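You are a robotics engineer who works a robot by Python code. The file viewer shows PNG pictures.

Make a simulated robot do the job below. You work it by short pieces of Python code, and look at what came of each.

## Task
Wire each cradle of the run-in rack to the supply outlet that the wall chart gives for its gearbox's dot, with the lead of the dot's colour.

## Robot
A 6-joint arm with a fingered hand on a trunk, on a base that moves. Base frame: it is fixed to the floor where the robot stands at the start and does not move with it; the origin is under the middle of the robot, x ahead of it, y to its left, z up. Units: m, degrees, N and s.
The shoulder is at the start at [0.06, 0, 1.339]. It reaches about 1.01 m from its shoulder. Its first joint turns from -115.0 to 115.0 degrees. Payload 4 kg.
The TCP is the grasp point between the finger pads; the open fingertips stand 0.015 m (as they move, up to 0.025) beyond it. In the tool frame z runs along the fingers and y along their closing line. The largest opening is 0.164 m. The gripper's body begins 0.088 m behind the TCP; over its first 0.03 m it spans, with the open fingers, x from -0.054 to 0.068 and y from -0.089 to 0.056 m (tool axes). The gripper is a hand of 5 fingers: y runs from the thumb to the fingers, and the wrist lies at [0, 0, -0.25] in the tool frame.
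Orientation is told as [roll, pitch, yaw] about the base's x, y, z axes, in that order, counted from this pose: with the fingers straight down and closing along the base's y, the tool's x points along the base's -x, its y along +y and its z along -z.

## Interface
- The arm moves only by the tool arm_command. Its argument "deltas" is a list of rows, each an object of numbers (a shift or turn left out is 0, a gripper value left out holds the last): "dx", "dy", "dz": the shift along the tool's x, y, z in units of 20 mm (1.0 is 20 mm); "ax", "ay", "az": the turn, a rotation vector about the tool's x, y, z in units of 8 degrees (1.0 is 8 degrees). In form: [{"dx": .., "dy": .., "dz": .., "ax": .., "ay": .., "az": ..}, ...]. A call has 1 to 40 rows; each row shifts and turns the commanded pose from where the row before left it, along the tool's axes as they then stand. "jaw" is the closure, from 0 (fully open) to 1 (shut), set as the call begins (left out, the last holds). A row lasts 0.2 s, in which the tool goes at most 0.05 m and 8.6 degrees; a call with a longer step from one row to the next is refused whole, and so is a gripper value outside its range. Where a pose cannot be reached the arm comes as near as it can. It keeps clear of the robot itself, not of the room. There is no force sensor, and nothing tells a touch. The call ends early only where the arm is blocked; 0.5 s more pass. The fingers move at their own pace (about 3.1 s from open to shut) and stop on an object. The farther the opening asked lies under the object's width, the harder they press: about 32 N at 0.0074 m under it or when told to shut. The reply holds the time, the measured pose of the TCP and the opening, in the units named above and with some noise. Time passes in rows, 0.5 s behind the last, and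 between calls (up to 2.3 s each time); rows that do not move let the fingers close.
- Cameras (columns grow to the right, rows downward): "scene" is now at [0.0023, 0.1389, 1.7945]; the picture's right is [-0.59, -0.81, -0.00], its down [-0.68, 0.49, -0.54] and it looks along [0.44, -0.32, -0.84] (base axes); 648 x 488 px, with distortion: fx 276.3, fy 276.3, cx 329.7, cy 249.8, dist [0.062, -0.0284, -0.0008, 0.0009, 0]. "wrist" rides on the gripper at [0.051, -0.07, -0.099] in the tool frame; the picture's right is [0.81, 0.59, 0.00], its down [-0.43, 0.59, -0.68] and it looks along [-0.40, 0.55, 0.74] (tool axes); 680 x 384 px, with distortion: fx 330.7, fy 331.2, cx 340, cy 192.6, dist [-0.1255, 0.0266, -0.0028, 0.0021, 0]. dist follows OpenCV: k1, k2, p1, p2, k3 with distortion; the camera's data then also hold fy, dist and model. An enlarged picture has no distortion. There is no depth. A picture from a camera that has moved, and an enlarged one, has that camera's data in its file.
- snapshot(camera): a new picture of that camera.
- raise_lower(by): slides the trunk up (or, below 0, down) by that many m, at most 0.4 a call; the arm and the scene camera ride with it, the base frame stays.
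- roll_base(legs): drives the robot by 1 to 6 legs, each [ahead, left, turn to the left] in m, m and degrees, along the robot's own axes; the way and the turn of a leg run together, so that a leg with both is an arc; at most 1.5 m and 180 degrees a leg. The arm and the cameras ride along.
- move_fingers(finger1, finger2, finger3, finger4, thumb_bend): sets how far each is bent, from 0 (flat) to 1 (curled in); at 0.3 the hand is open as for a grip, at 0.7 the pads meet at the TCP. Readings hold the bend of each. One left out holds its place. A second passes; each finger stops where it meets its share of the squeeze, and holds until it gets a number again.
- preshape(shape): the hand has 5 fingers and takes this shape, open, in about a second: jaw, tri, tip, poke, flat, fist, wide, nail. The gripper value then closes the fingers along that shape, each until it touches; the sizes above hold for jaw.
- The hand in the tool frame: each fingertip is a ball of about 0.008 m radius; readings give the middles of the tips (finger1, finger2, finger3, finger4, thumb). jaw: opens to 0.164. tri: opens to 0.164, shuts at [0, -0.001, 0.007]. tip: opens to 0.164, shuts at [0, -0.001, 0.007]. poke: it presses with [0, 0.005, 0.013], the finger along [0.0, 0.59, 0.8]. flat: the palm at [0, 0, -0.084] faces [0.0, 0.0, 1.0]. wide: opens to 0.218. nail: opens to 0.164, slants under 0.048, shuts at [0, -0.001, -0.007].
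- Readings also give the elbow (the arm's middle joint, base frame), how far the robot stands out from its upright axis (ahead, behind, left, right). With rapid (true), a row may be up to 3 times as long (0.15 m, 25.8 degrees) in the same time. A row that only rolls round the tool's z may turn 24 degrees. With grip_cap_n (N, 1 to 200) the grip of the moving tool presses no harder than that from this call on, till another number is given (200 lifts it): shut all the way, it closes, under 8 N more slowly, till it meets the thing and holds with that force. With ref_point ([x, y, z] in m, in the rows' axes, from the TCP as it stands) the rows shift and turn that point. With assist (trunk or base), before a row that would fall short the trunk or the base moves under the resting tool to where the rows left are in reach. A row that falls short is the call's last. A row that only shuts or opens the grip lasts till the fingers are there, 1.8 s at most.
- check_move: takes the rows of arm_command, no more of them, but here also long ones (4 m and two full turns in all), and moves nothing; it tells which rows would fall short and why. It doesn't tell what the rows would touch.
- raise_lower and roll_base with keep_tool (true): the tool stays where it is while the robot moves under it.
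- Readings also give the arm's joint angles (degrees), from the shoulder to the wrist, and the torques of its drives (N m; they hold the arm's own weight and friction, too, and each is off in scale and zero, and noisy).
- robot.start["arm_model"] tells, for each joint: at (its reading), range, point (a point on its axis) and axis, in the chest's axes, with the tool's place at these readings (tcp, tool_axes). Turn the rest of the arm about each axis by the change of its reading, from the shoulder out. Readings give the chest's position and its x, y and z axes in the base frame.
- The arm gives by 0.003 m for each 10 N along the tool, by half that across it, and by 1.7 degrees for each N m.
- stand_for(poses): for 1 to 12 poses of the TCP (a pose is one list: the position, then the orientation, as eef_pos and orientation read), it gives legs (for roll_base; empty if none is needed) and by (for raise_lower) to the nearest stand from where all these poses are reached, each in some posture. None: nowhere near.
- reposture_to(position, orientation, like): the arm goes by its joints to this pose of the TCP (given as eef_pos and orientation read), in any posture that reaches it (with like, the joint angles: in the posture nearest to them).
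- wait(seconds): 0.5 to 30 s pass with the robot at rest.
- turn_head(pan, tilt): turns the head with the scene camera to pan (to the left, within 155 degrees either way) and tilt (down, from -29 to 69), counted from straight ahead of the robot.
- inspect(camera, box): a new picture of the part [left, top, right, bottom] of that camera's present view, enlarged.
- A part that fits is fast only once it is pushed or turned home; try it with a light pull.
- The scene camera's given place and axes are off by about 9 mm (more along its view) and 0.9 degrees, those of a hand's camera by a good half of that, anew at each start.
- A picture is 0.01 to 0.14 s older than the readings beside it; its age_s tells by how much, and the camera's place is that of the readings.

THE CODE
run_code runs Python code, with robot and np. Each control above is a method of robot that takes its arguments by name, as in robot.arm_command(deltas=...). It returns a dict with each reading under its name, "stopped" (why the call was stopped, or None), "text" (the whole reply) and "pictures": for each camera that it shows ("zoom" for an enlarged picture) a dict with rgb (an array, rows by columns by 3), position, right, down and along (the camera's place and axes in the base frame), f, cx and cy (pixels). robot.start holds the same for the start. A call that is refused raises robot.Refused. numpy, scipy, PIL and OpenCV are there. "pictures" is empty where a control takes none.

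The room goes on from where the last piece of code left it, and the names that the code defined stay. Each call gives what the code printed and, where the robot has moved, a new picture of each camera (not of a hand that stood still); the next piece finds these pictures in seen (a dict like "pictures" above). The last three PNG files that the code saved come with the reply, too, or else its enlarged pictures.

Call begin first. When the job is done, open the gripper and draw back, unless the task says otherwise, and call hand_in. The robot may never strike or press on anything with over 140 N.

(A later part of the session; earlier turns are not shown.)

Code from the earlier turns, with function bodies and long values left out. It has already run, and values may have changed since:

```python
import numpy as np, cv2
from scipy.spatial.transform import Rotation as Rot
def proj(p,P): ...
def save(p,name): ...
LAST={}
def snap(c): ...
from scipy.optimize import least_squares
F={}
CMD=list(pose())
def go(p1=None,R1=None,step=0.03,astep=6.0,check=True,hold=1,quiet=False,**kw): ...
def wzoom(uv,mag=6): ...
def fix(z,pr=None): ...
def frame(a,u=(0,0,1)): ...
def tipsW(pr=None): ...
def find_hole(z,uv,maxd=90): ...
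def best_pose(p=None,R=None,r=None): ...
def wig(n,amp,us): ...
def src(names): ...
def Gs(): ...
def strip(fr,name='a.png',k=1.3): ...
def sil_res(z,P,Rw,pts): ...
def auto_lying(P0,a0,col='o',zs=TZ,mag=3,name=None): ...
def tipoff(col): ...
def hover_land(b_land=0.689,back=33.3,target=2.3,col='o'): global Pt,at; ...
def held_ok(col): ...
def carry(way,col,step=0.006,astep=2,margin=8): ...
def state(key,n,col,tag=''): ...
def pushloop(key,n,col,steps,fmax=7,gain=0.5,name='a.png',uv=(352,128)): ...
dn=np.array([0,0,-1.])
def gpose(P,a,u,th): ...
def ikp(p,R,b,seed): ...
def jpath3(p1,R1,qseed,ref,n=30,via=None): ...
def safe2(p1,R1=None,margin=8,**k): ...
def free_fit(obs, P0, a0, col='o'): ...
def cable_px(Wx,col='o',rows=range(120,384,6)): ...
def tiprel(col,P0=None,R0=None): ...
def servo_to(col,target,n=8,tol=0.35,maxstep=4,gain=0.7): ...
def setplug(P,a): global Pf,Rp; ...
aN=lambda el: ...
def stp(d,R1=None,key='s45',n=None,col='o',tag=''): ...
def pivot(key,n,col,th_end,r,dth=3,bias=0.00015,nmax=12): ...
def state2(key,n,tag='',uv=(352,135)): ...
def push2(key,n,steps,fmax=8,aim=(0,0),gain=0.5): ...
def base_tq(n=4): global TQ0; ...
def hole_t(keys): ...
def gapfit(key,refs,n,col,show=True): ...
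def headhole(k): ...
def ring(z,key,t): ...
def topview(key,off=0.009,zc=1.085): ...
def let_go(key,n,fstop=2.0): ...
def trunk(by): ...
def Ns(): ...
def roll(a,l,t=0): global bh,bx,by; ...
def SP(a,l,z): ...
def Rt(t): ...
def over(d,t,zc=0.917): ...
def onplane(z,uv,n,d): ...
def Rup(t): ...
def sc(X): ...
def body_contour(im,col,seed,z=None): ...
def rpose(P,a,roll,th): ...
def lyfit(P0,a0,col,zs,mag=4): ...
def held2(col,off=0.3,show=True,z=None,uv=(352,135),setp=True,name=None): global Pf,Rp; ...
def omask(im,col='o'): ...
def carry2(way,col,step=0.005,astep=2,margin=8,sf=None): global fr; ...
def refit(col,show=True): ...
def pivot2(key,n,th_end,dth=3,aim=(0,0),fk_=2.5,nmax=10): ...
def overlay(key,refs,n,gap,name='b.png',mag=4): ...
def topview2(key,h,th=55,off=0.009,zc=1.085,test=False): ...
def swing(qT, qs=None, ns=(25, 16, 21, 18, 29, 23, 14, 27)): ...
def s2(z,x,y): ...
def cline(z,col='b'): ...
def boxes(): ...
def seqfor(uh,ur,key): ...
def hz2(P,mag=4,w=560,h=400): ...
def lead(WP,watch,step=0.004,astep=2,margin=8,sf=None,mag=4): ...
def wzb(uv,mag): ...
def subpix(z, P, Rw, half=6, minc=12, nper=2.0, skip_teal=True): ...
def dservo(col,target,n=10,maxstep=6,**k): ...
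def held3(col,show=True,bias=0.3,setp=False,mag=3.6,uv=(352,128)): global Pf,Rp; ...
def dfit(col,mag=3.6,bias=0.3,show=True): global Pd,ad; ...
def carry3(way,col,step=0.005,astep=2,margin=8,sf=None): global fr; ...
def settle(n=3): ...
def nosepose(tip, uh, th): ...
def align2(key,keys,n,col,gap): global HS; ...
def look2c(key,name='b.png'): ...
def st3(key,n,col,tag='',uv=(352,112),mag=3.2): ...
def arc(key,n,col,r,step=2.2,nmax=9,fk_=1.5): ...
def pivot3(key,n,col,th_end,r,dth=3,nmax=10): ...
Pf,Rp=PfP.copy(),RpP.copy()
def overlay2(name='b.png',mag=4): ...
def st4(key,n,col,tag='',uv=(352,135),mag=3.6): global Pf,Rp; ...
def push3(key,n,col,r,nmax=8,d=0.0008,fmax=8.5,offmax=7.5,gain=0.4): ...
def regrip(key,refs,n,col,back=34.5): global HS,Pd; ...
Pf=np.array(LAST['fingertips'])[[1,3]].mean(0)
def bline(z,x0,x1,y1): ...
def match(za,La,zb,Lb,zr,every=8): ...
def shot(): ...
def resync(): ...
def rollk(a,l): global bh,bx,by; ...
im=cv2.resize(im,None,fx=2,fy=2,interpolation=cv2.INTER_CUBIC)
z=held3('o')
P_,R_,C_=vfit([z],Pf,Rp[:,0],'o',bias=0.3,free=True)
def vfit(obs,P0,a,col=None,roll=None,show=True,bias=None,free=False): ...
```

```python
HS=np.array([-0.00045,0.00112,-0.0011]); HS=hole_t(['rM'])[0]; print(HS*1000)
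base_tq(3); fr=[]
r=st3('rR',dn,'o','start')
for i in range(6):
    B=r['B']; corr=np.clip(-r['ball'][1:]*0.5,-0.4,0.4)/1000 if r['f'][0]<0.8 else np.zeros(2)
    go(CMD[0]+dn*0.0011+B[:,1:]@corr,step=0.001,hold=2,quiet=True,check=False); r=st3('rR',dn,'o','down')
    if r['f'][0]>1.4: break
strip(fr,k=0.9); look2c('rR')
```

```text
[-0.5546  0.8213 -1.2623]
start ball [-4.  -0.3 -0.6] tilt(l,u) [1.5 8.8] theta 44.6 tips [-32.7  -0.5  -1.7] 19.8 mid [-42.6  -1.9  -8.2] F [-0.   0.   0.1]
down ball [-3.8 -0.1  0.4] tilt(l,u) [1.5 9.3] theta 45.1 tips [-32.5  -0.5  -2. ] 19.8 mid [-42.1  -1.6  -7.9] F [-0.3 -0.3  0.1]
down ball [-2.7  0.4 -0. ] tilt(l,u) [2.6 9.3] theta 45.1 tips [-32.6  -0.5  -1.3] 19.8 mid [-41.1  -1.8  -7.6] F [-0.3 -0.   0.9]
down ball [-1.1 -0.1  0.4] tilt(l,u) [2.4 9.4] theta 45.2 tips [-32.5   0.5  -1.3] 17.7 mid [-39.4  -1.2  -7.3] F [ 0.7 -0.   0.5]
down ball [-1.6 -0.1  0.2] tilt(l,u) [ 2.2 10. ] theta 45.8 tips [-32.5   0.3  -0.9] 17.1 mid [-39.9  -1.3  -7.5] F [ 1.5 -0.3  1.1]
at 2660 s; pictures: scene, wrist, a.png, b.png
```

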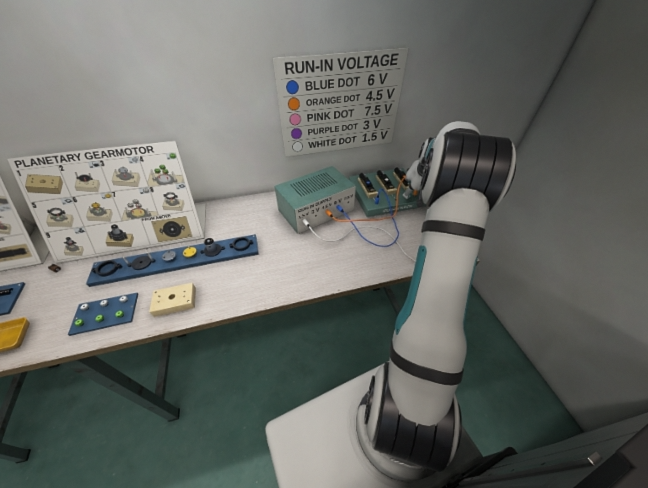

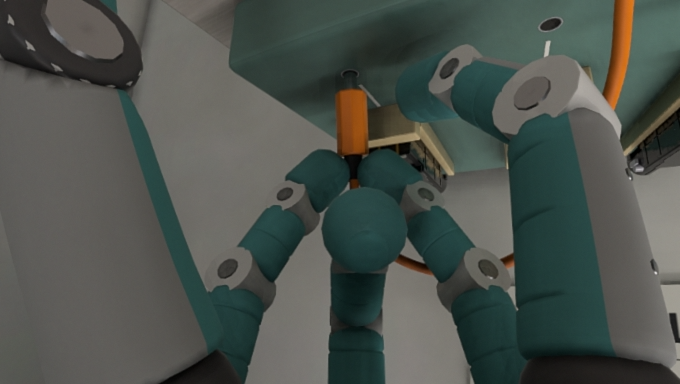

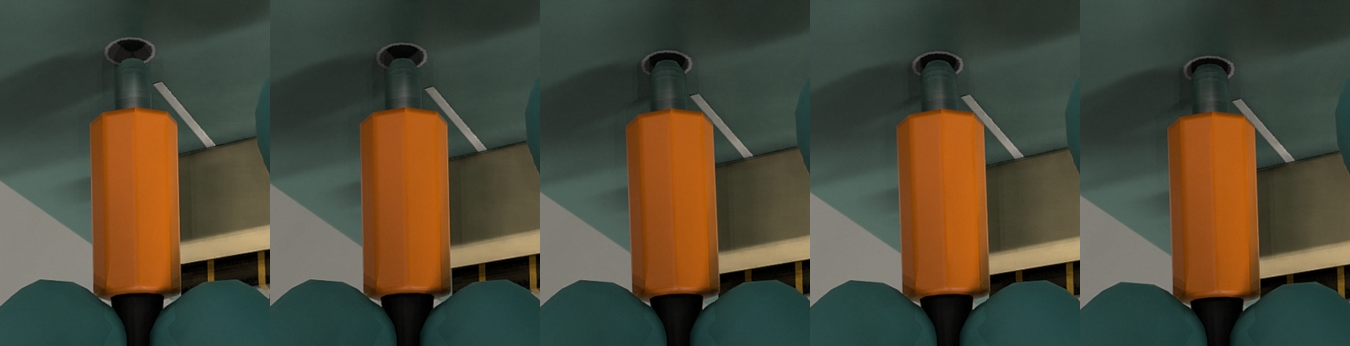

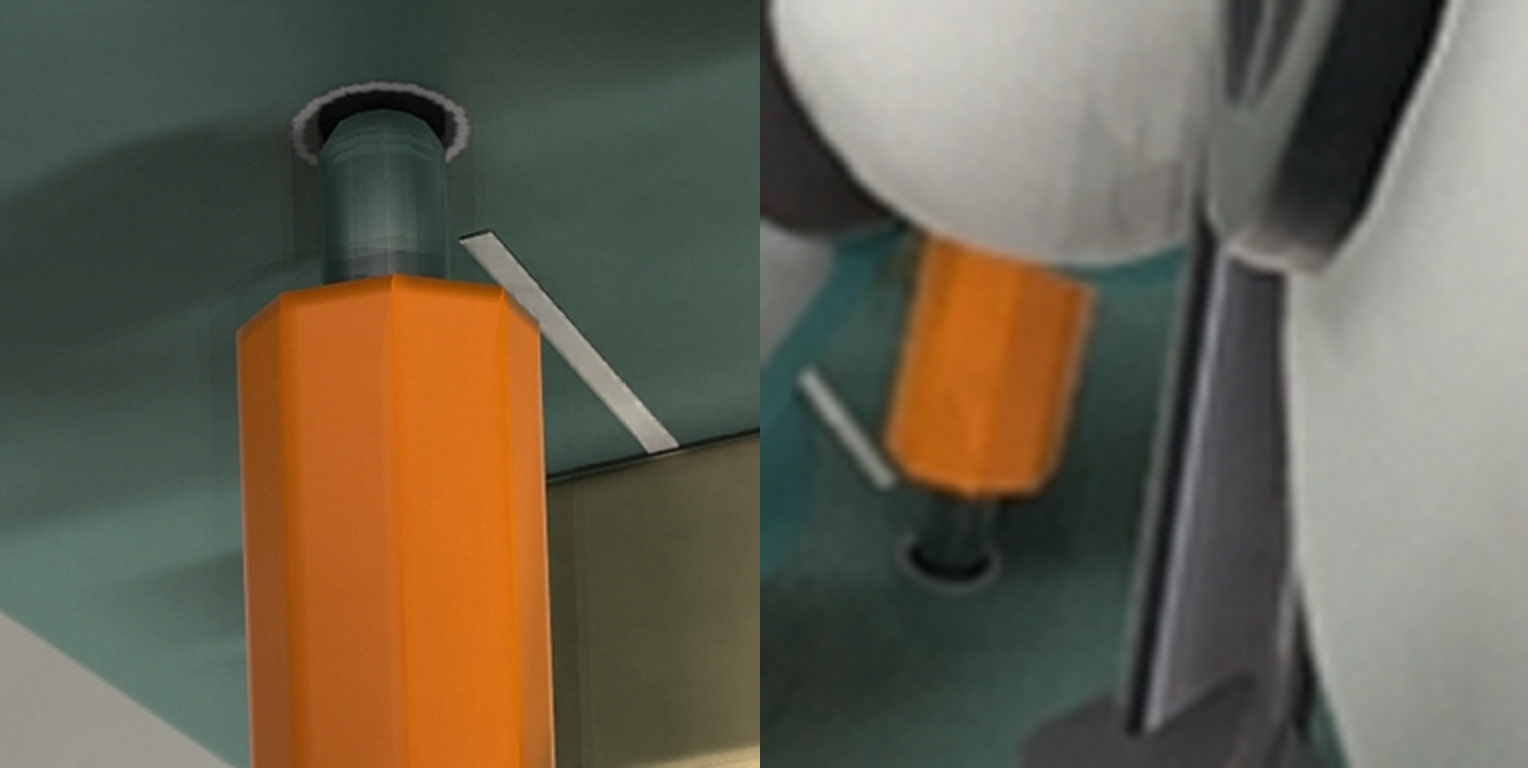

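```python
print(LAST['bend'],np.array(LAST['fingertips']).round(4).tolist())
fr=[]; r=arc('rR',dn,'o',r); strip(fr,k=0.9); print(LAST['bend'])
```

```text
[0.56, 0.69, 1.0, 0.68, 0.2] [[0.0348, -0.0121, 0.0069], [0.0048, 0.0074, 0.0082], [0.0136, -0.0172, -0.0467], [-0.0098, -0.0015, 0.0073], [0.0006, -0.1152, -0.0082]]
arc ball [-2.2 -0.1 -0.1] tilt(l,u) [1.7 7.7] theta 43.5 tips [-32.4   0.3  -1. ] 17.1 mid [-40.8  -0.9  -6.2] F [ 1.8 -0.3  0.4]
arc ball [-2.1  0.3 -0.5] tilt(l,u) [1.8 4.6] theta 40.4 tips [-32.3   0.3  -0.8] 17.1 mid [-40.8  -0.6  -4.5] F [ 1.9 -0.2  0.1]
arc ball [-2.6 -0.2  0.8] tilt(l,u) [-0.4  1.9] theta 37.6 tips [-32.2   0.3  -0.9] 17.0 mid [-41.4   0.3  -1.3] F [1.3 0.2 0.4]
arc ball [-2.1  0.9  0.8] tilt(l,u) [0.7 0.9] theta 36.6 tips [-32.1   0.2  -0.3] 17.1 mid [-40.7   0.6  -0.2] F [2.  0.1 0.3]
[0.56, 0.69, 1.0, 0.68, 0.2]
at 2666 s; pictures: scene, wrist, a.png
```

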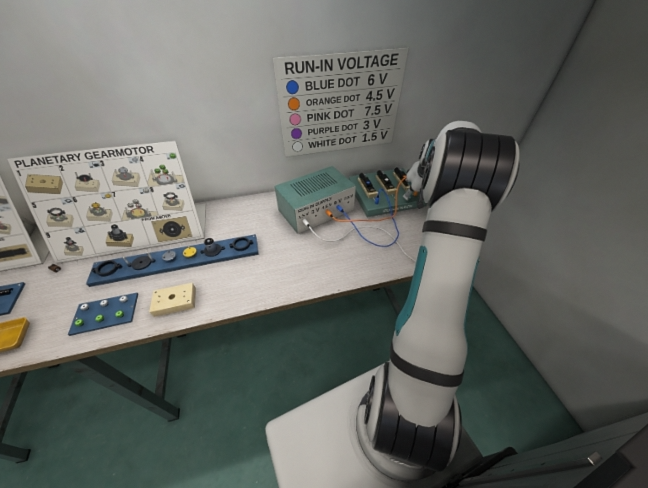

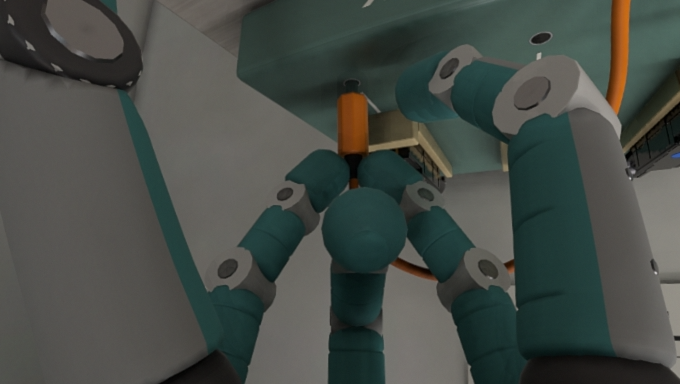

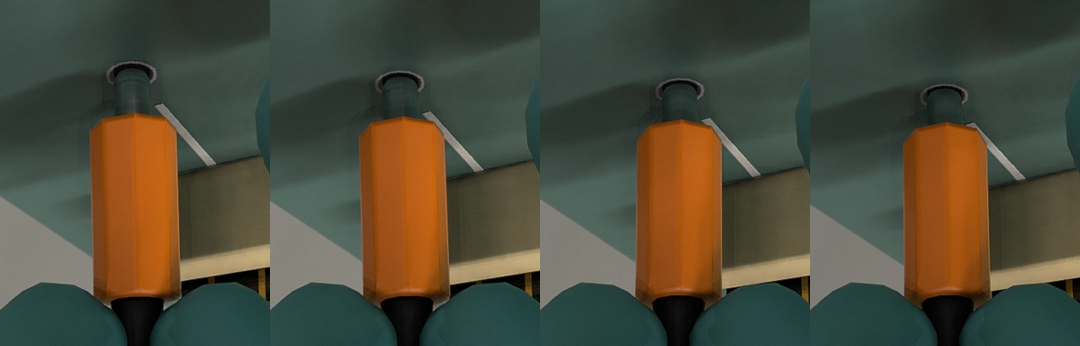

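```python
fr=[]; r=pivot3('rR',dn,'o',27,r); strip(fr,k=0.9); print(LAST['bend'], (tipsW()[:,2]-0.8407).round(4))
```

```text
piv 33 ball [-2.2  0.2  0.5] tilt(l,u) [ 0.  -0.2] theta 32.5 tips [-31.8   0.3  -1.1] 17.0 mid [-40.6   0.5  -0.5] F [ 1.8 -0.4  0.6]
piv 30 ball [-2.4 -0.   0.6] tilt(l,u) [ 1.1 -2.1] theta 27.8 tips [-31.7   0.3  -1. ] 17.1 mid [-40.7  -0.5   1. ] F [ 1.1 -0.2  1.3]
piv 27 ball [-1.7 -0.1  1.3] tilt(l,u) [ 0.3 -1.2] theta 25.8 tips [-31.4   0.3  -1.3] 17.1 mid [-39.7  -0.    0.8] F [ 0.3 -0.4  2. ]
[0.56, 0.69, 1.0, 0.68, 0.2] [0.0239 0.038  0.0755 0.0394 0.0087]
at 2671 s; pictures: scene, wrist, a.png
```

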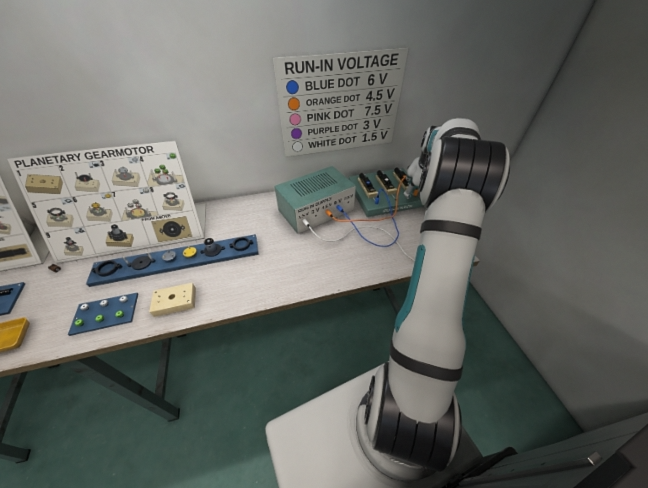

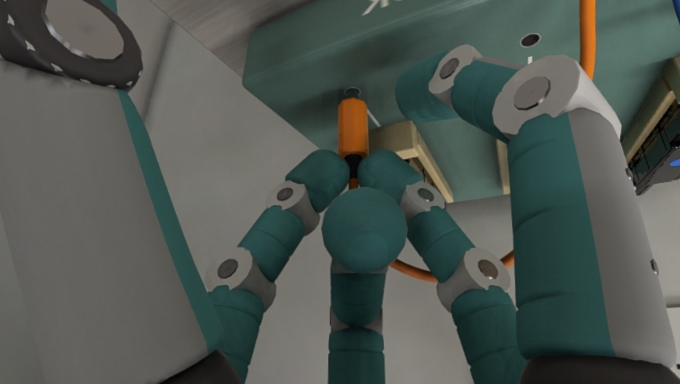

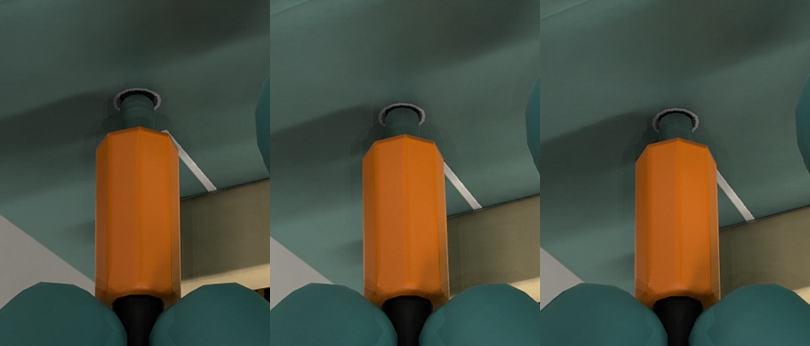

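```python
base_tq(3); fr=[]; r=st4('rR',dn,'o','start'); r=push3('rR',dn,'o',r,fmax=7); strip(fr,k=0.9)
```

```text
start ball [-1.8  1.7  1. ] tilt(l,u) [ 0.3 -1.5] tips [-31.6   0.3  -1.2] shear [-1.3 17.  -0.8] mid [-40.1   1.8   0.7] F [-0.3  0.1  0.2]
push ball [-1.6  1.   0.6] tilt(l,u) [ 1.2 -1.2] tips [-31.4   0.2  -1. ] shear [-1.1 17.1 -0.8] mid [-39.6   0.4   0.4] F [ 1.5  0.3 -0.2]
push ball [-1.6 -0.7  0.5] tilt(l,u) [ 0.9 -1. ] tips [-31.3   0.2  -1. ] shear [-1.2 17.1 -0.8] mid [-39.5  -1.    0.1] F [0.7 0.2 0.8]
push ball [-1.   0.3  1. ] tilt(l,u) [1.  0.8] tips [-31.2   0.3  -0.9] shear [-1.2 17.1 -0.7] mid [-38.8  -0.2  -0.4] F [ 0.5 -0.1  0.6]
push ball [-0.9  1.2 -0.3] tilt(l,u) [ 0.3 -1. ] tips [-31.2  -0.3  -1.4] shear [-0.7 18.3  0.4] mid [-38.7   0.7  -1.1] F [ 1.6 -0.1  1.1]
push ball [-1.4  1.6 -0.1] tilt(l,u) [ 0.3 -0.5] tips [-31.1  -0.3  -1.3] shear [-0.7 18.3  0.4] mid [-39.1   1.1  -1.1] F [2.7 0.5 1. ]
push ball [-1.2  0.8  0.3] tilt(l,u) [0.1 0.8] tips [-30.8  -0.3  -1.1] shear [-0.8 18.3  0.4] mid [-38.6   0.4  -1.3] F [3.5 0.3 1.1]
push ball [-0.3  0.1  0.6] tilt(l,u) [-1.4 -4.3] tips [-29.1   0.8   1. ] shear [ 1.6 18.4 -2.5] mid [-35.8   1.8   4.3] F [2.1 0.1 0.2]
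push ball [0.8 0.2 0.8] tilt(l,u) [1.7 5.7] tips [-29.7  -0.1   0.8] shear [-0.  18.6  0.4] mid [-35.4  -1.   -2. ] F [ 1.4  0.4 -0.1]
at 2683 s; pictures: scene, wrist
```

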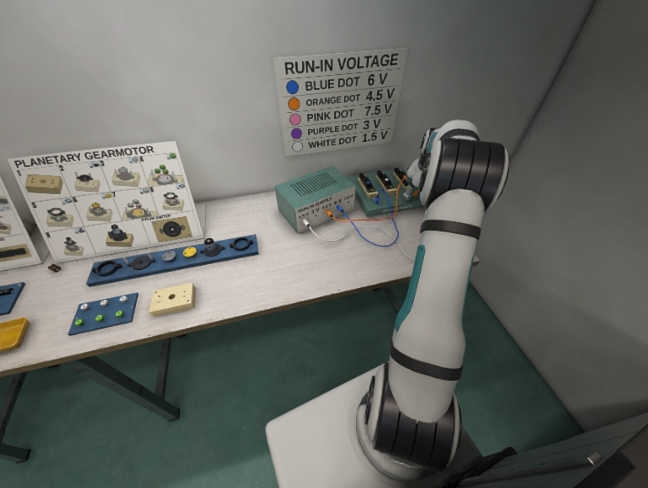

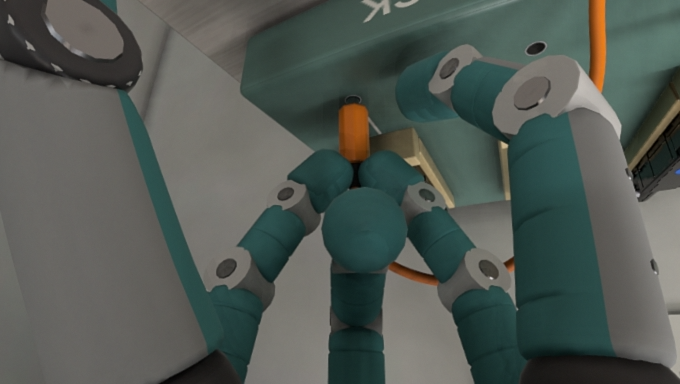

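```python
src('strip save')
HS=hole_t(['rM'])[0]; print(HS*1000)
r=st4('rR',dn,'o','now'); strip(fr[-5:],k=0.9); look2c('rR'); print(LAST['bend'])
```

```text
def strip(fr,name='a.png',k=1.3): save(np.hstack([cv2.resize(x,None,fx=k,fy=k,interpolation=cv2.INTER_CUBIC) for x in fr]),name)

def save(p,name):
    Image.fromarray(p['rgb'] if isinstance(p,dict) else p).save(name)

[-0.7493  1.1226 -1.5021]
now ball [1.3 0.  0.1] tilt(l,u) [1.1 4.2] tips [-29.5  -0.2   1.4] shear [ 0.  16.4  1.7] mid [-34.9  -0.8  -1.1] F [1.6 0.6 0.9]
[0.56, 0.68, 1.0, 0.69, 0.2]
at 2684 s; pictures: scene, wrist, a.png, b.png
```

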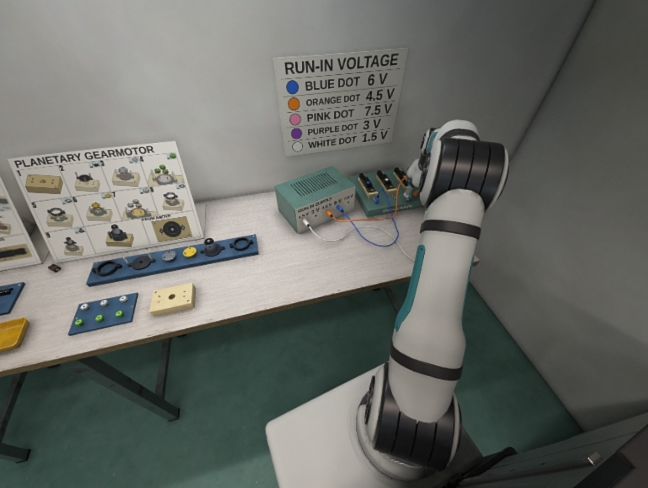

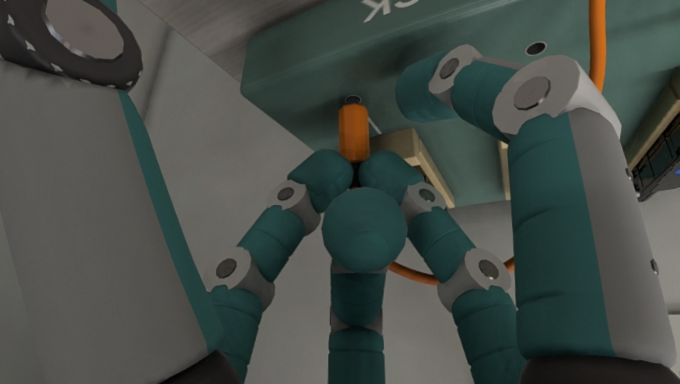

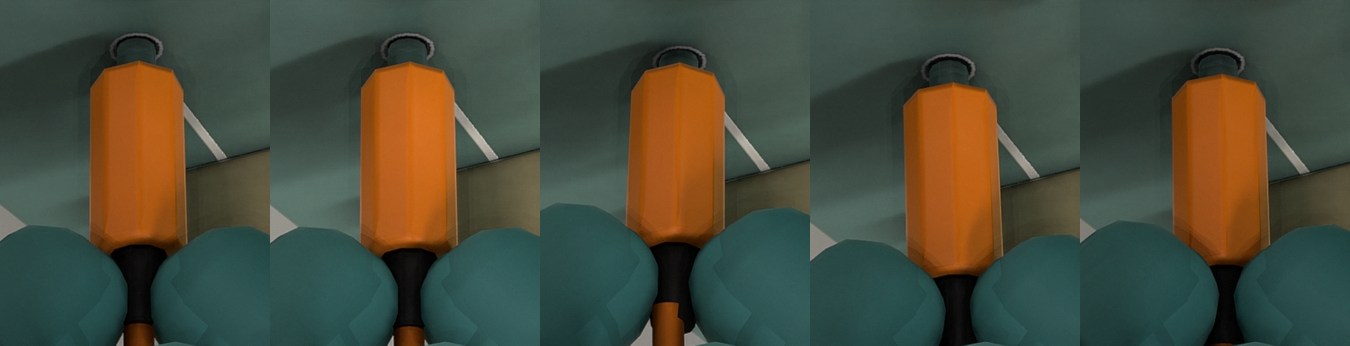

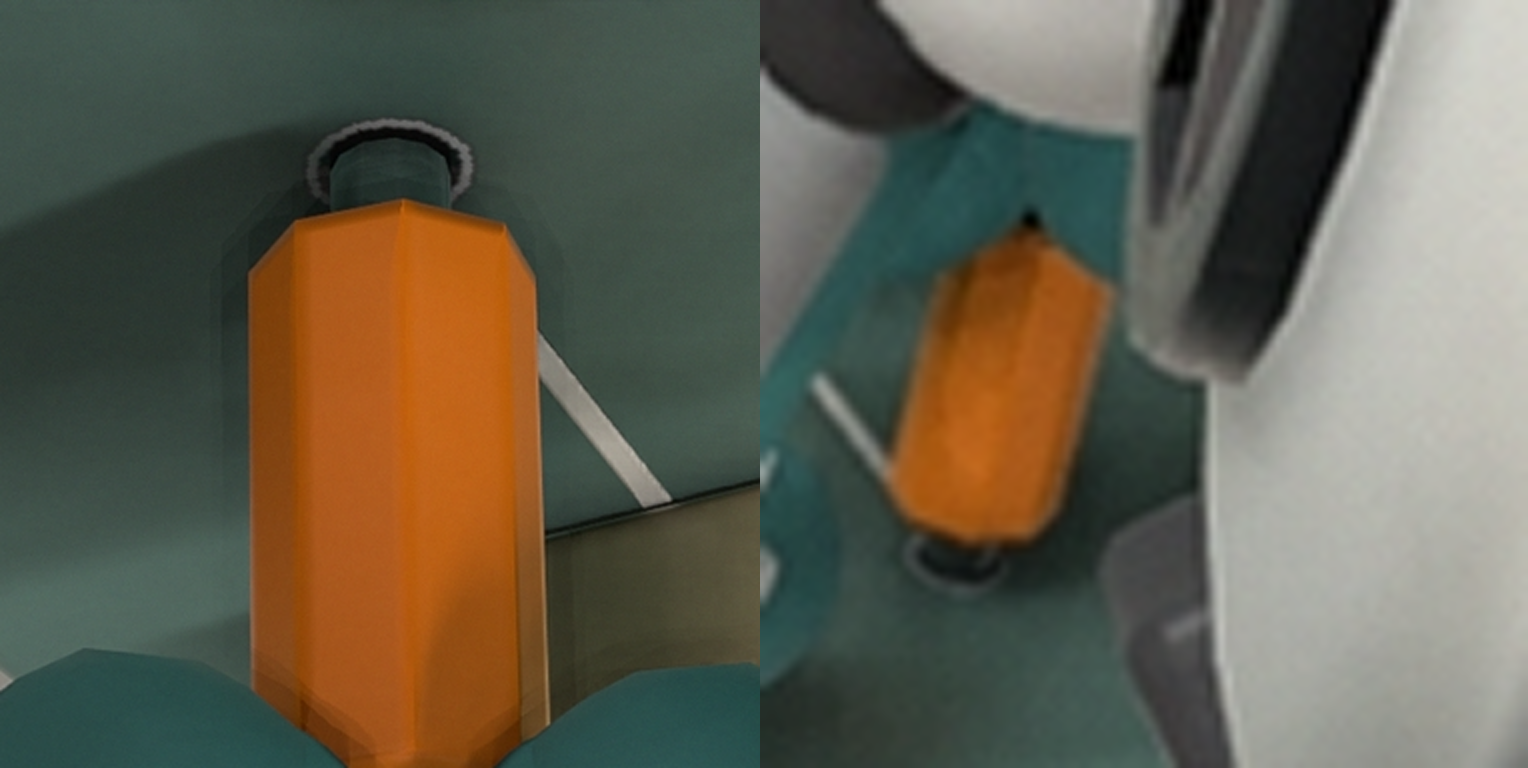

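```python
fr=[]
for i in range(5): go(hold=1,quiet=True,check=False); r=st4('rR',dn,'o','hold'); print('    ',LAST['bend'],LAST['joint torques'])
strip(fr,k=0.9)
```

```text
hold ball [ 0.8 -0.5 -0.5] tilt(l,u) [1.  3.9] tips [-29.4  -0.2   1.2] shear [-0.  16.4  1.7] mid [-35.3  -1.3  -1.8] F [1.9 0.4 0.6]
     [0.56, 0.68, 1.0, 0.69, 0.2] [-0.43, -22.61, -0.28, -11.09, -0.04, -0.1, -0.03]
hold ball [ 0.8 -0.5 -0.6] tilt(l,u) [0.9 3.8] tips [-29.5  -0.2   1.2] shear [-0.  16.4  1.7] mid [-35.3  -1.3  -1.8] F [2.  0.5 0.6]
     [0.56, 0.68, 1.0, 0.69, 0.2] [-1.03, -22.35, -0.64, -11.31, -0.09, -0.13, -0.08]
hold ball [ 0.8 -0.5 -0.6] tilt(l,u) [0.9 3.8] tips [-29.5  -0.2   1.2] shear [-0.  16.4  1.7] mid [-35.3  -1.3  -1.8] F [1.8 0.1 0.6]
     [0.56, 0.68, 1.0, 0.69, 0.2] [-1.35, -21.85, -0.91, -11.92, -0.05, -0.13, -0.03]
hold ball [ 0.8 -0.5 -0.6] tilt(l,u) [0.9 3.8] tips [-29.5  -0.2   1.2] shear [-0.  16.4  1.7] mid [-35.3  -1.3  -1.8] F [1.7 0.5 0.8]
     [0.56, 0.68, 1.0, 0.69, 0.2] [-0.77, -22.25, -0.71, -11.5, -0.06, -0.13, 0.04]
hold ball [ 0.8 -0.5 -0.6] tilt(l,u) [0.9 3.9] tips [-29.5  -0.2   1.2] shear [-0.  16.4  1.7] mid [-35.3  -1.3  -1.8] F [2.3 0.7 0.5]
     [0.56, 0.68, 1.0, 0.69, 0.2] [-0.64, -21.68, -0.35, -10.93, -0.12, -0.1, -0.03]
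at 2689 s; pictures: scene, wrist, a.png
```

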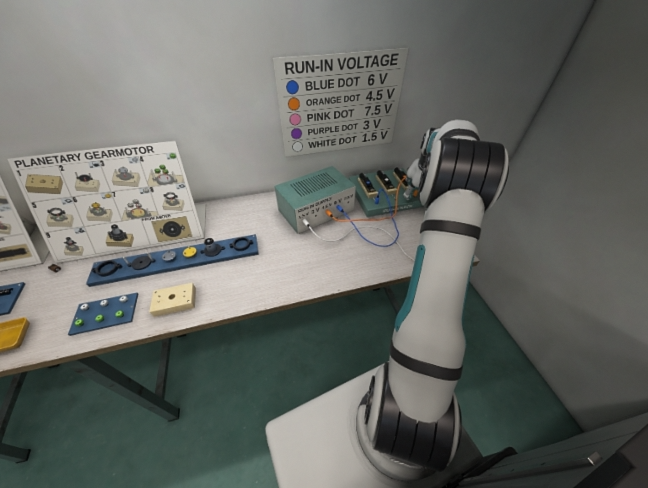

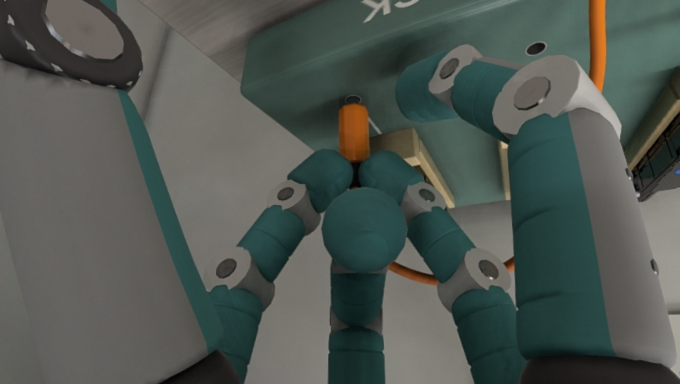

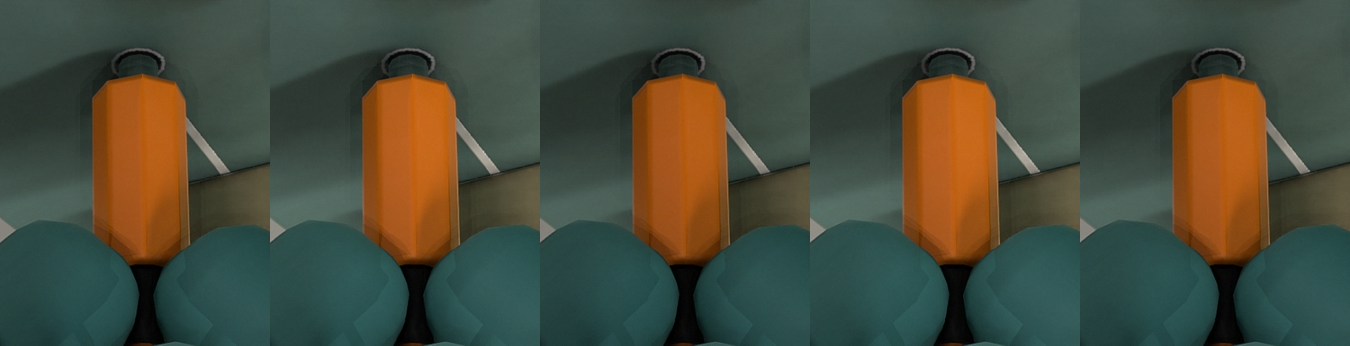

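```python
fr=[]
B=r['B']; go(CMD[0]+B[:,1:]@np.array([0.4,1.2])/1000,step=0.001,hold=2,quiet=True,check=False); r=st4('rR',dn,'o','lat')
r=push3('rR',dn,'o',r,nmax=5,fmax=7,gain=0.3); strip(fr,k=0.8); print(LAST['bend'])
```

```text
lat ball [ 0.8  0.2 -0.2] tilt(l,u) [0.6 3.1] tips [-29.1   0.1   1.5] shear [ 0.6 17.2  1.9] mid [-35.   -0.1  -0.6] F [0.9 0.5 0.9]
push ball [ 0.4  0.8 -0.1] tilt(l,u) [0.3 3.1] tips [-28.9   0.1   2. ] shear [ 0.5 17.2  1.9] mid [-35.2   0.7  -0. ] F [2.7 0.3 1. ]
push ball [-0.6  1.   0.1] tilt(l,u) [-0.6  1.5] tips [-29.   -0.    1.4] shear [-0.9 18.1  1.8] mid [-36.2   1.3   0.6] F [4.  0.4 0.7]
push ball [-0.   1.2  0.2] tilt(l,u) [1.3 1.2] tips [-28.6  -0.2   1.8] shear [ 0.2 18.2  2.1] mid [-35.3   0.3   1.2] F [5.1 0.2 0.7]
push ball [0.3 0.5 0.6] tilt(l,u) [1.1 2. ] tips [-28.5  -0.1   1.9] shear [ 0.2 18.2  2.1] mid [-34.8  -0.2   1.2] F [5.9 0.3 0.9]
push ball [1.5 0.7 0.1] tilt(l,u) [1.  1.3] tips [-28.5  -0.    2. ] shear [ 0.1 18.2  2.1] mid [-33.6   0.1   1.3] F [5.8 0.3 1.4]
[0.56, 0.68, 1.0, 0.7, 0.2]
at 2697 s; pictures: scene, wrist, a.png
```

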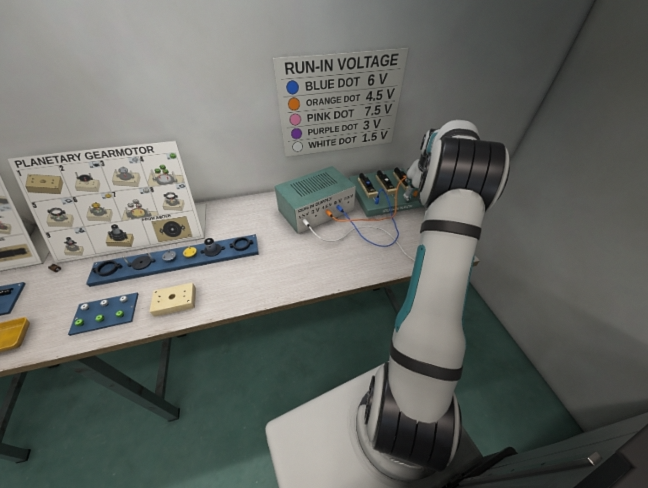

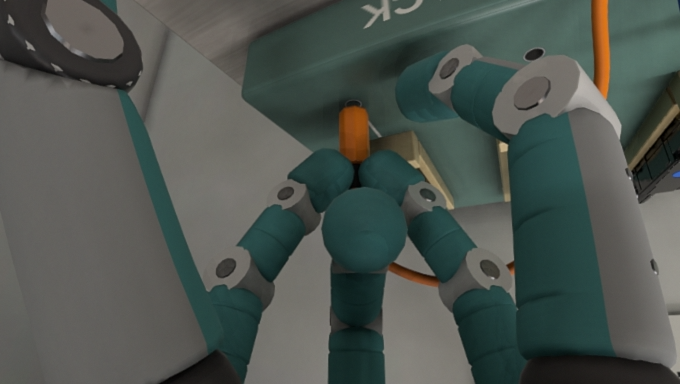

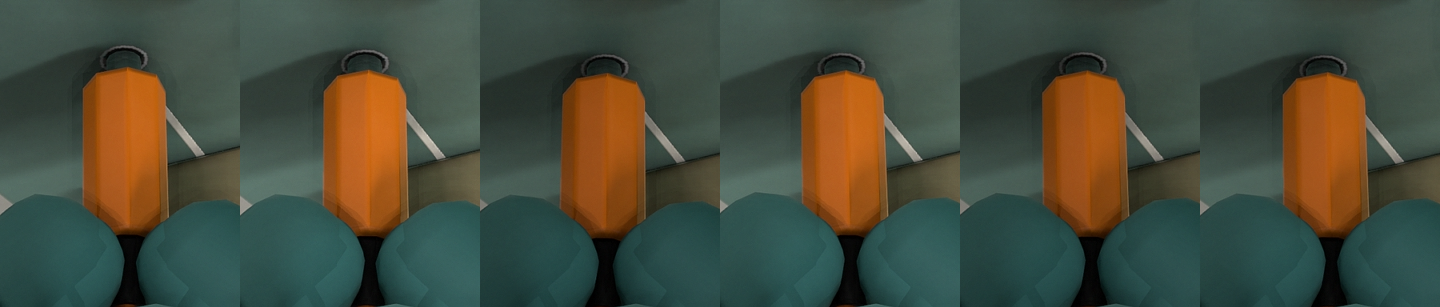

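```python
fr=[]
r=push3('rR',dn,'o',r,nmax=5,fmax=7.8,gain=0.25); strip(fr,k=0.9); print(LAST['bend'], (tipsW()[:,2]-0.8395).round(4))
g=gapfit('rR',['rM'],dn,'o')
```

```text
push ball [ 2.3  1.8 -0.1] tilt(l,u) [0.8 1.5] tips [-28.    0.1   2.2] shear [-0.5 17.9  2.2] mid [-32.3   1.4   1.2] F [7.2 0.1 1.6]
push ball [1.7 1.2 0.2] tilt(l,u) [-0.7  2. ] tips [-27.8   0.    2.1] shear [-1.  18.1  1.6] mid [-32.8   1.7   1.1] F [7.1 0.6 1.2]
push ball [ 0.9  1.2 -0.4] tilt(l,u) [-0.6  1.3] tips [-28.1  -0.6   1.9] shear [-1.4 16.9  1. ] mid [-33.9   1.    0.7] F [9.  0.4 1. ]
force limit
[0.56, 0.68, 1.0, 0.7, 0.2] [0.0189 0.0331 0.0703 0.0344 0.0031]
   gap 4.48 yaw -0.4 lat 0.54 rms 0.49 holes 1 [-0.1 -0.3 -0.6]
at 2700 s; pictures: scene, wrist, a.png
```

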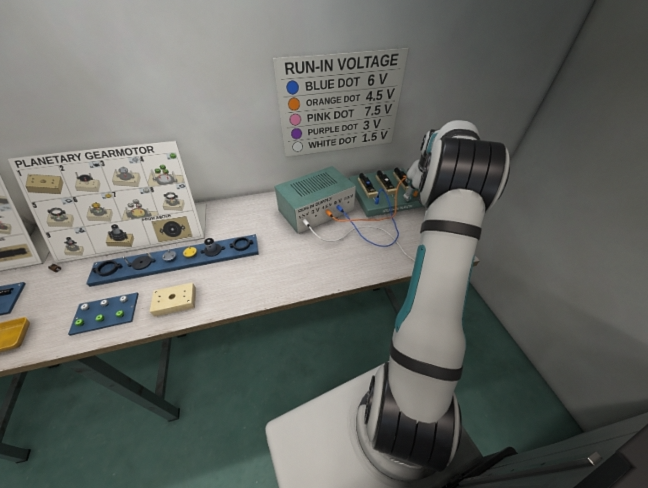

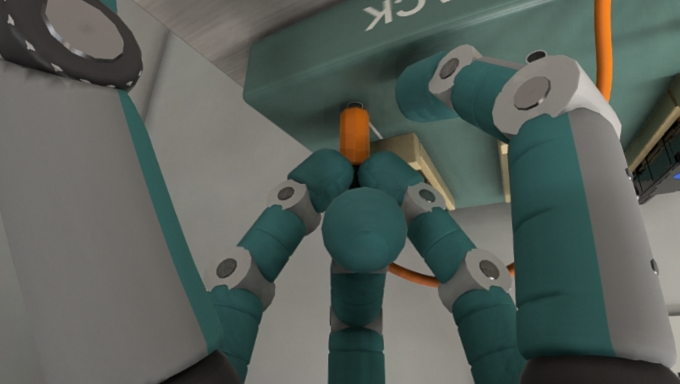

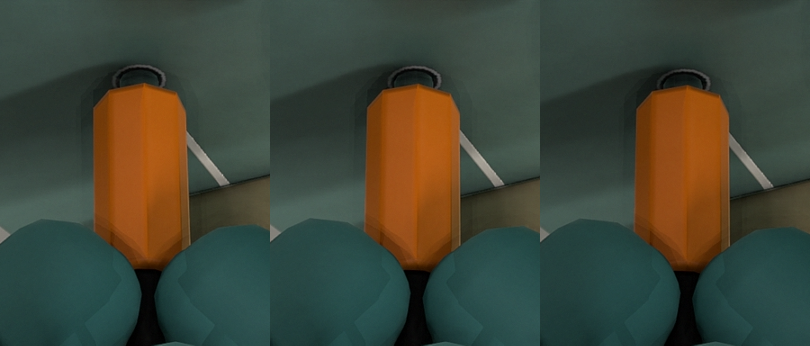

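```python
fr=[]
for i in range(2):
    B=r['B']; wig(dn,0.0015,[B[:,2],B[:,1]]); r=st4('rR',dn,'o','wig'); g=gapfit('rR',['rM'],dn,'o')
strip(fr,k=0.9); print(LAST['bend'])
```

```text
wig ball [1.7 0.4 0.7] tilt(l,u) [-0.2 -0.1] tips [-27.7  -0.1   2.6] shear [-0.9 17.8  1.9] mid [-32.7   0.4   3.3] F [8.7 0.2 0.3]
Traceback (most recent call last):
  File "code386", line 3, in <module>
    B=r['B']; wig(dn,0.0015,[B[:,2],B[:,1]]); r=st4('rR',dn,'o','wig'); g=gapfit('rR',['rM'],dn,'o')
                                                                          ~~~~~~^^^^^^^^^^^^^^^^^^^^
  File "code236", line 10, in gapfit
    t,pr,nn=hole_t(refs); Hh=F[key]+t; w=fix(snap('wrist'),pr); z=fix(wzoom(proj(w,Hh-n*0.012),4),pr)
            ~~~~~~^^^^^^
  File "code236", line 7, in hole_t
    s=least_squares(lambda t:np.r_[np.concatenate([(proj(z,X+t)-uv)/0.7 for z,uv,X in ob]),(t-HS)/0.001],np.zeros(3),x_scale=0.001)
  File "code236", line 7, in <lambda>
    s=least_squares(lambda t:np.r_[np.concatenate([(proj(z,X+t)-uv)/0.7 for z,uv,X in ob]),(t-HS)/0.001],np.zeros(3),x_scale=0.001)
                                   ~~~~~~~~~~~~~~^^^^^^^^^^^^^^^^^^^^^^^^^^^^^^^^^^^^^^^^^
ValueError: need at least one array to concatenate
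at 2706 s; pictures: scene, wrist, 5181_zoom.png, 5184_zoom.png
```

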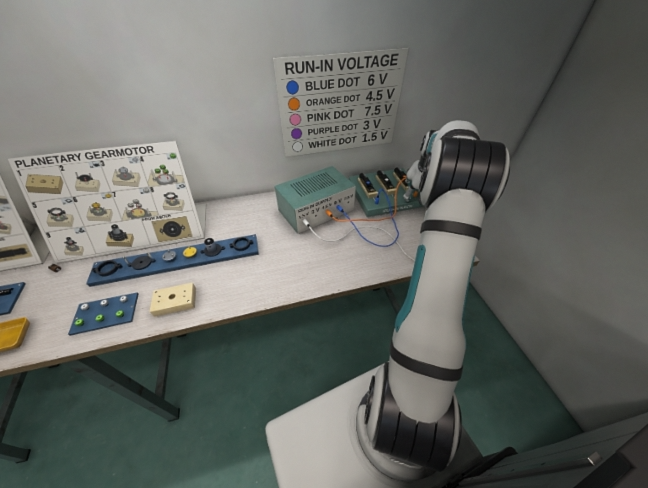

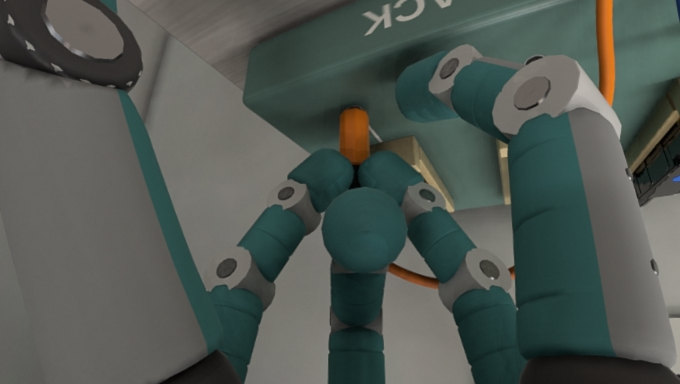

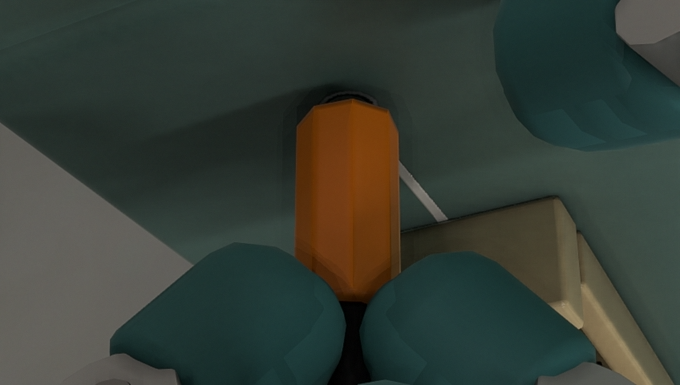

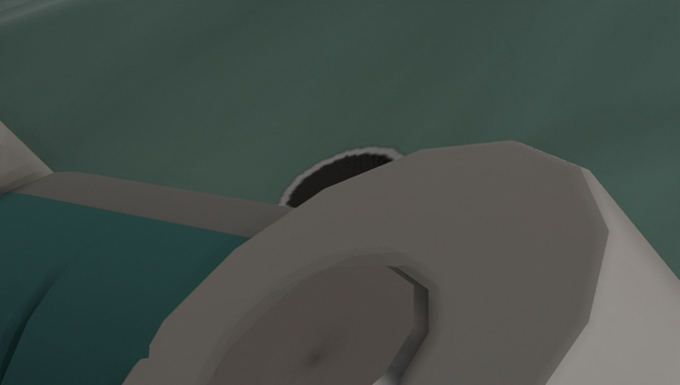

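```python
def hole_t(keys):
    pr=best_pose(); w=fix(snap('wrist'),pr); ob=[]
    for k in keys:
        try:
            z=fix(wzoom(proj(w,F[k]),6),pr); b=find_hole(z,proj(z,F[k]),70)
        except Exception as e: b=None
        if b: ob.append((z,b[1],F[k]))
    if not ob: return HS.copy(),pr,0
    s=least_squares(lambda t:np.r_[np.concatenate([(proj(z,X+t)-uv)/0.7 for z,uv,X in ob]),(t-HS)/0.001],np.zeros(3),x_scale=0.001)
    return s.x,pr,len(ob)
fr=[]
for i in range(3):
    if r['f'][0]<9.0: r=push3('rR',dn,'o',r,nmax=1,d=0.0007,fmax=9.5,gain=0.2)
    B=r['B']; wig(dn,0.0015,[B[:,2],B[:,1]]); r=st4('rR',dn,'o','wig')
    if abs(r['v'][:,2].mean())>4.5 or r['v'][:,0].mean()>-26.5: print('hold moved'); break
strip(fr,k=0.8); print(LAST['bend']); look2c('rR')
```

```text
push ball [ 2.5 -0.2  0.4] tilt(l,u) [-0.3 -1.9] tips [-27.8  -0.1   2.1] shear [-1.  17.8  1.8] mid [-31.8  -0.2   3.6] F [8.  0.5 0.4]
wig ball [4.4 1.1 0.2] tilt(l,u) [ 0.9 -0.1] tips [-27.9  -0.3   2. ] shear [-0.8 18.3  2.2] mid [-30.    0.3   2.3] F [5.9 0.3 0.4]
push ball [ 5.1  0.8 -0. ] tilt(l,u) [ 0.3 -0.4] tips [-27.8  -0.2   2.2] shear [-1.  18.3  2.1] mid [-29.3   0.4   2.5] F [6.3 0.2 0.5]
wig ball [1.2 1.1 5.1] tilt(l,u) [-0.3  0.2] tips [-24.   -0.7  -2.9] shear [-1.1 18.3  2.1] mid [-29.4   0.6   2.1] F [5.8 0.  0.6]
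hold moved
[0.56, 0.68, 1.0, 0.7, 0.2]
at 2719 s; pictures: scene, wrist, a.png, b.png
```

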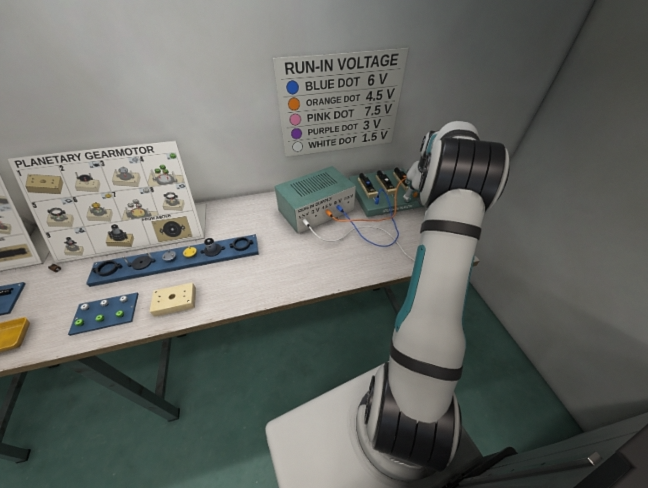

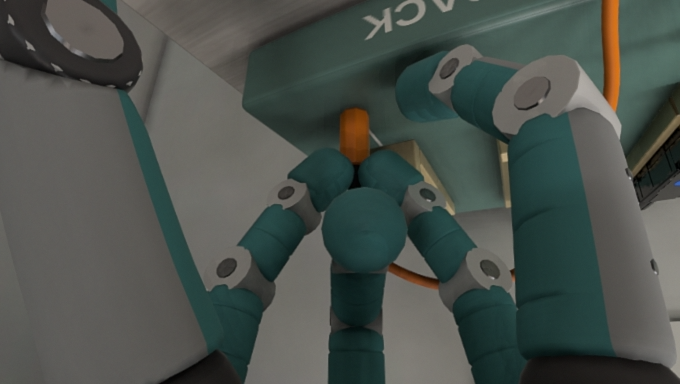

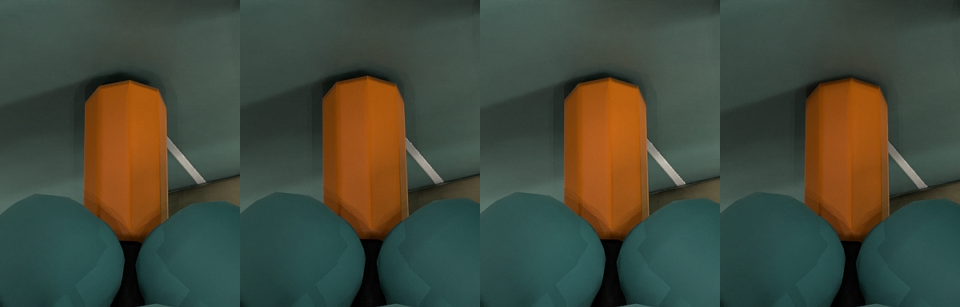

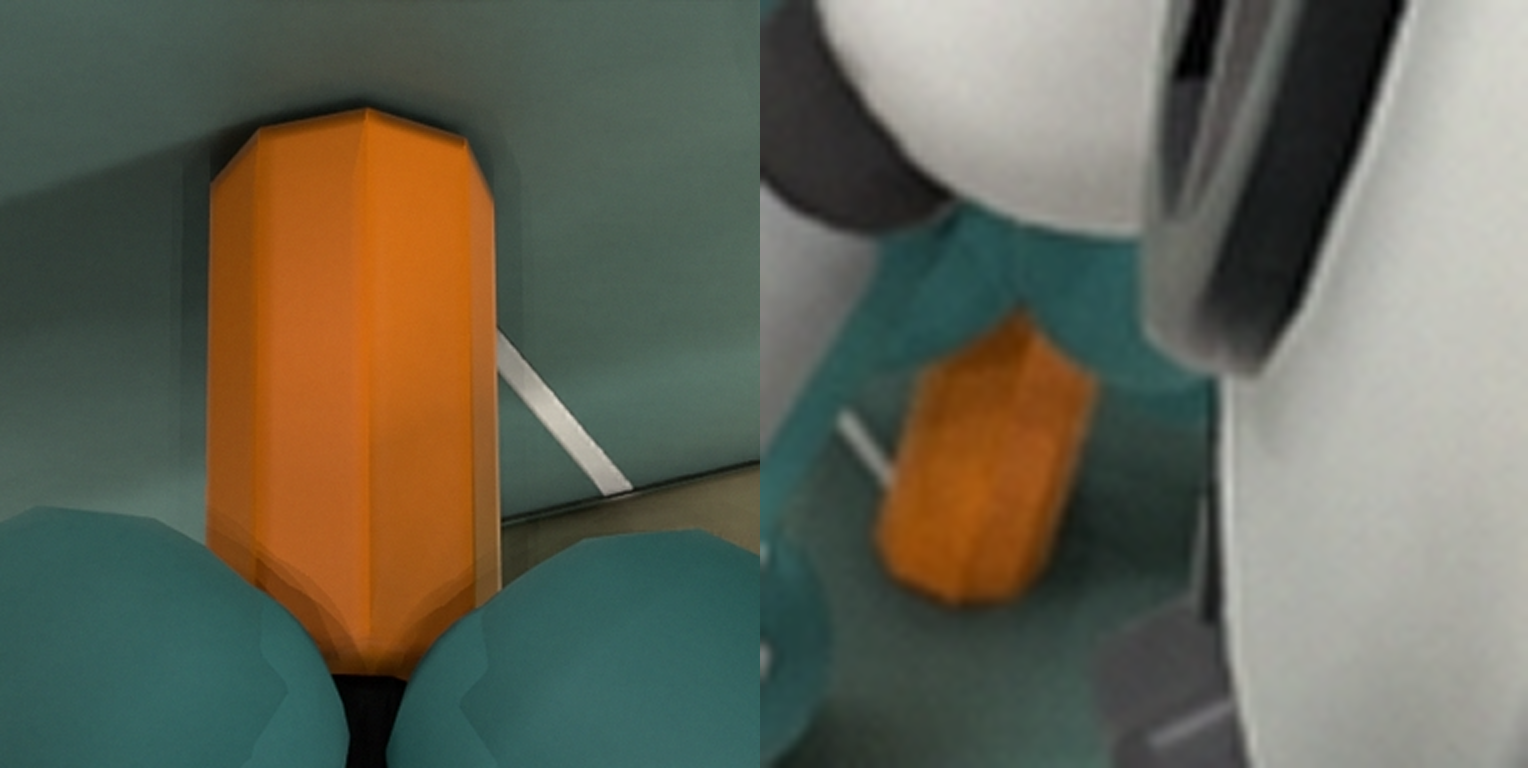

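```python
fr=[]
p,R=best_pose(); Pf=R.T@(F['rR']+HS+[0,0,0.0015]-p)
r=st4('rR',dn,'o','refit')
for i in range(4):
    r=push3('rR',dn,'o',r,nmax=1,d=0.0008,fmax=8.5,gain=0.1)
    if r['f'][0]>8.2: break
B=r['B']; wig(dn,0.0015,[B[:,2],B[:,1]]); r=st4('rR',dn,'o','wig')
strip(fr,k=0.8); print(LAST['bend'],(tipsW()[:,2]-0.8395).round(4)); look2c('rR')
```

```text
refit ball [ 5.3  0.9 -0.8] tilt(l,u) [-0.2  0.5] tips [-27.7  -0.3   2.5] shear [-1.1 18.3  2.1] mid [-29.1   0.7   1.4] F [6.5 0.4 0.1]
push ball [ 5.7  0.9 -1.2] tilt(l,u) [-0.   1.1] tips [-27.6  -0.3   2.6] shear [-1.  18.3  2.1] mid [-28.6   0.6   0.8] F [7.2 0.2 0.5]
push ball [ 5.3  0.6 -0.4] tilt(l,u) [-0.1 -1. ] tips [-27.4  -0.3   1.2] shear [-1.1 18.3  2.1] mid [-28.7   0.3   1.4] F [ 7.7 -0.1 -0.2]
push ball [5.4 0.3 0.3] tilt(l,u) [0.1 0.6] tips [-27.6  -0.3   2.2] shear [-1.  18.3  2.1] mid [-28.8  -0.1   2.2] F [ 7.3 -0.1  0.3]
push ball [5.2 0.2 0.4] tilt(l,u) [-0.  -0.9] tips [-27.4  -0.3   1.3] shear [-1.1 18.3  2.1] mid [-28.8  -0.1   2.2] F [8.8 0.1 0.1]
force limit
wig ball [6.  1.3 0.1] tilt(l,u) [0.2 0.1] tips [-28.4  -0.2   2.8] shear [ 0.2 17.3  2.3] mid [-29.    1.    2.8] F [ 9.1  0.8 -0.5]
[0.56, 0.68, 1.0, 0.7, 0.2] [ 0.0134  0.0288  0.0649  0.0287 -0.0023]
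at 2730 s; pictures: scene, wrist, a.png, b.png
```

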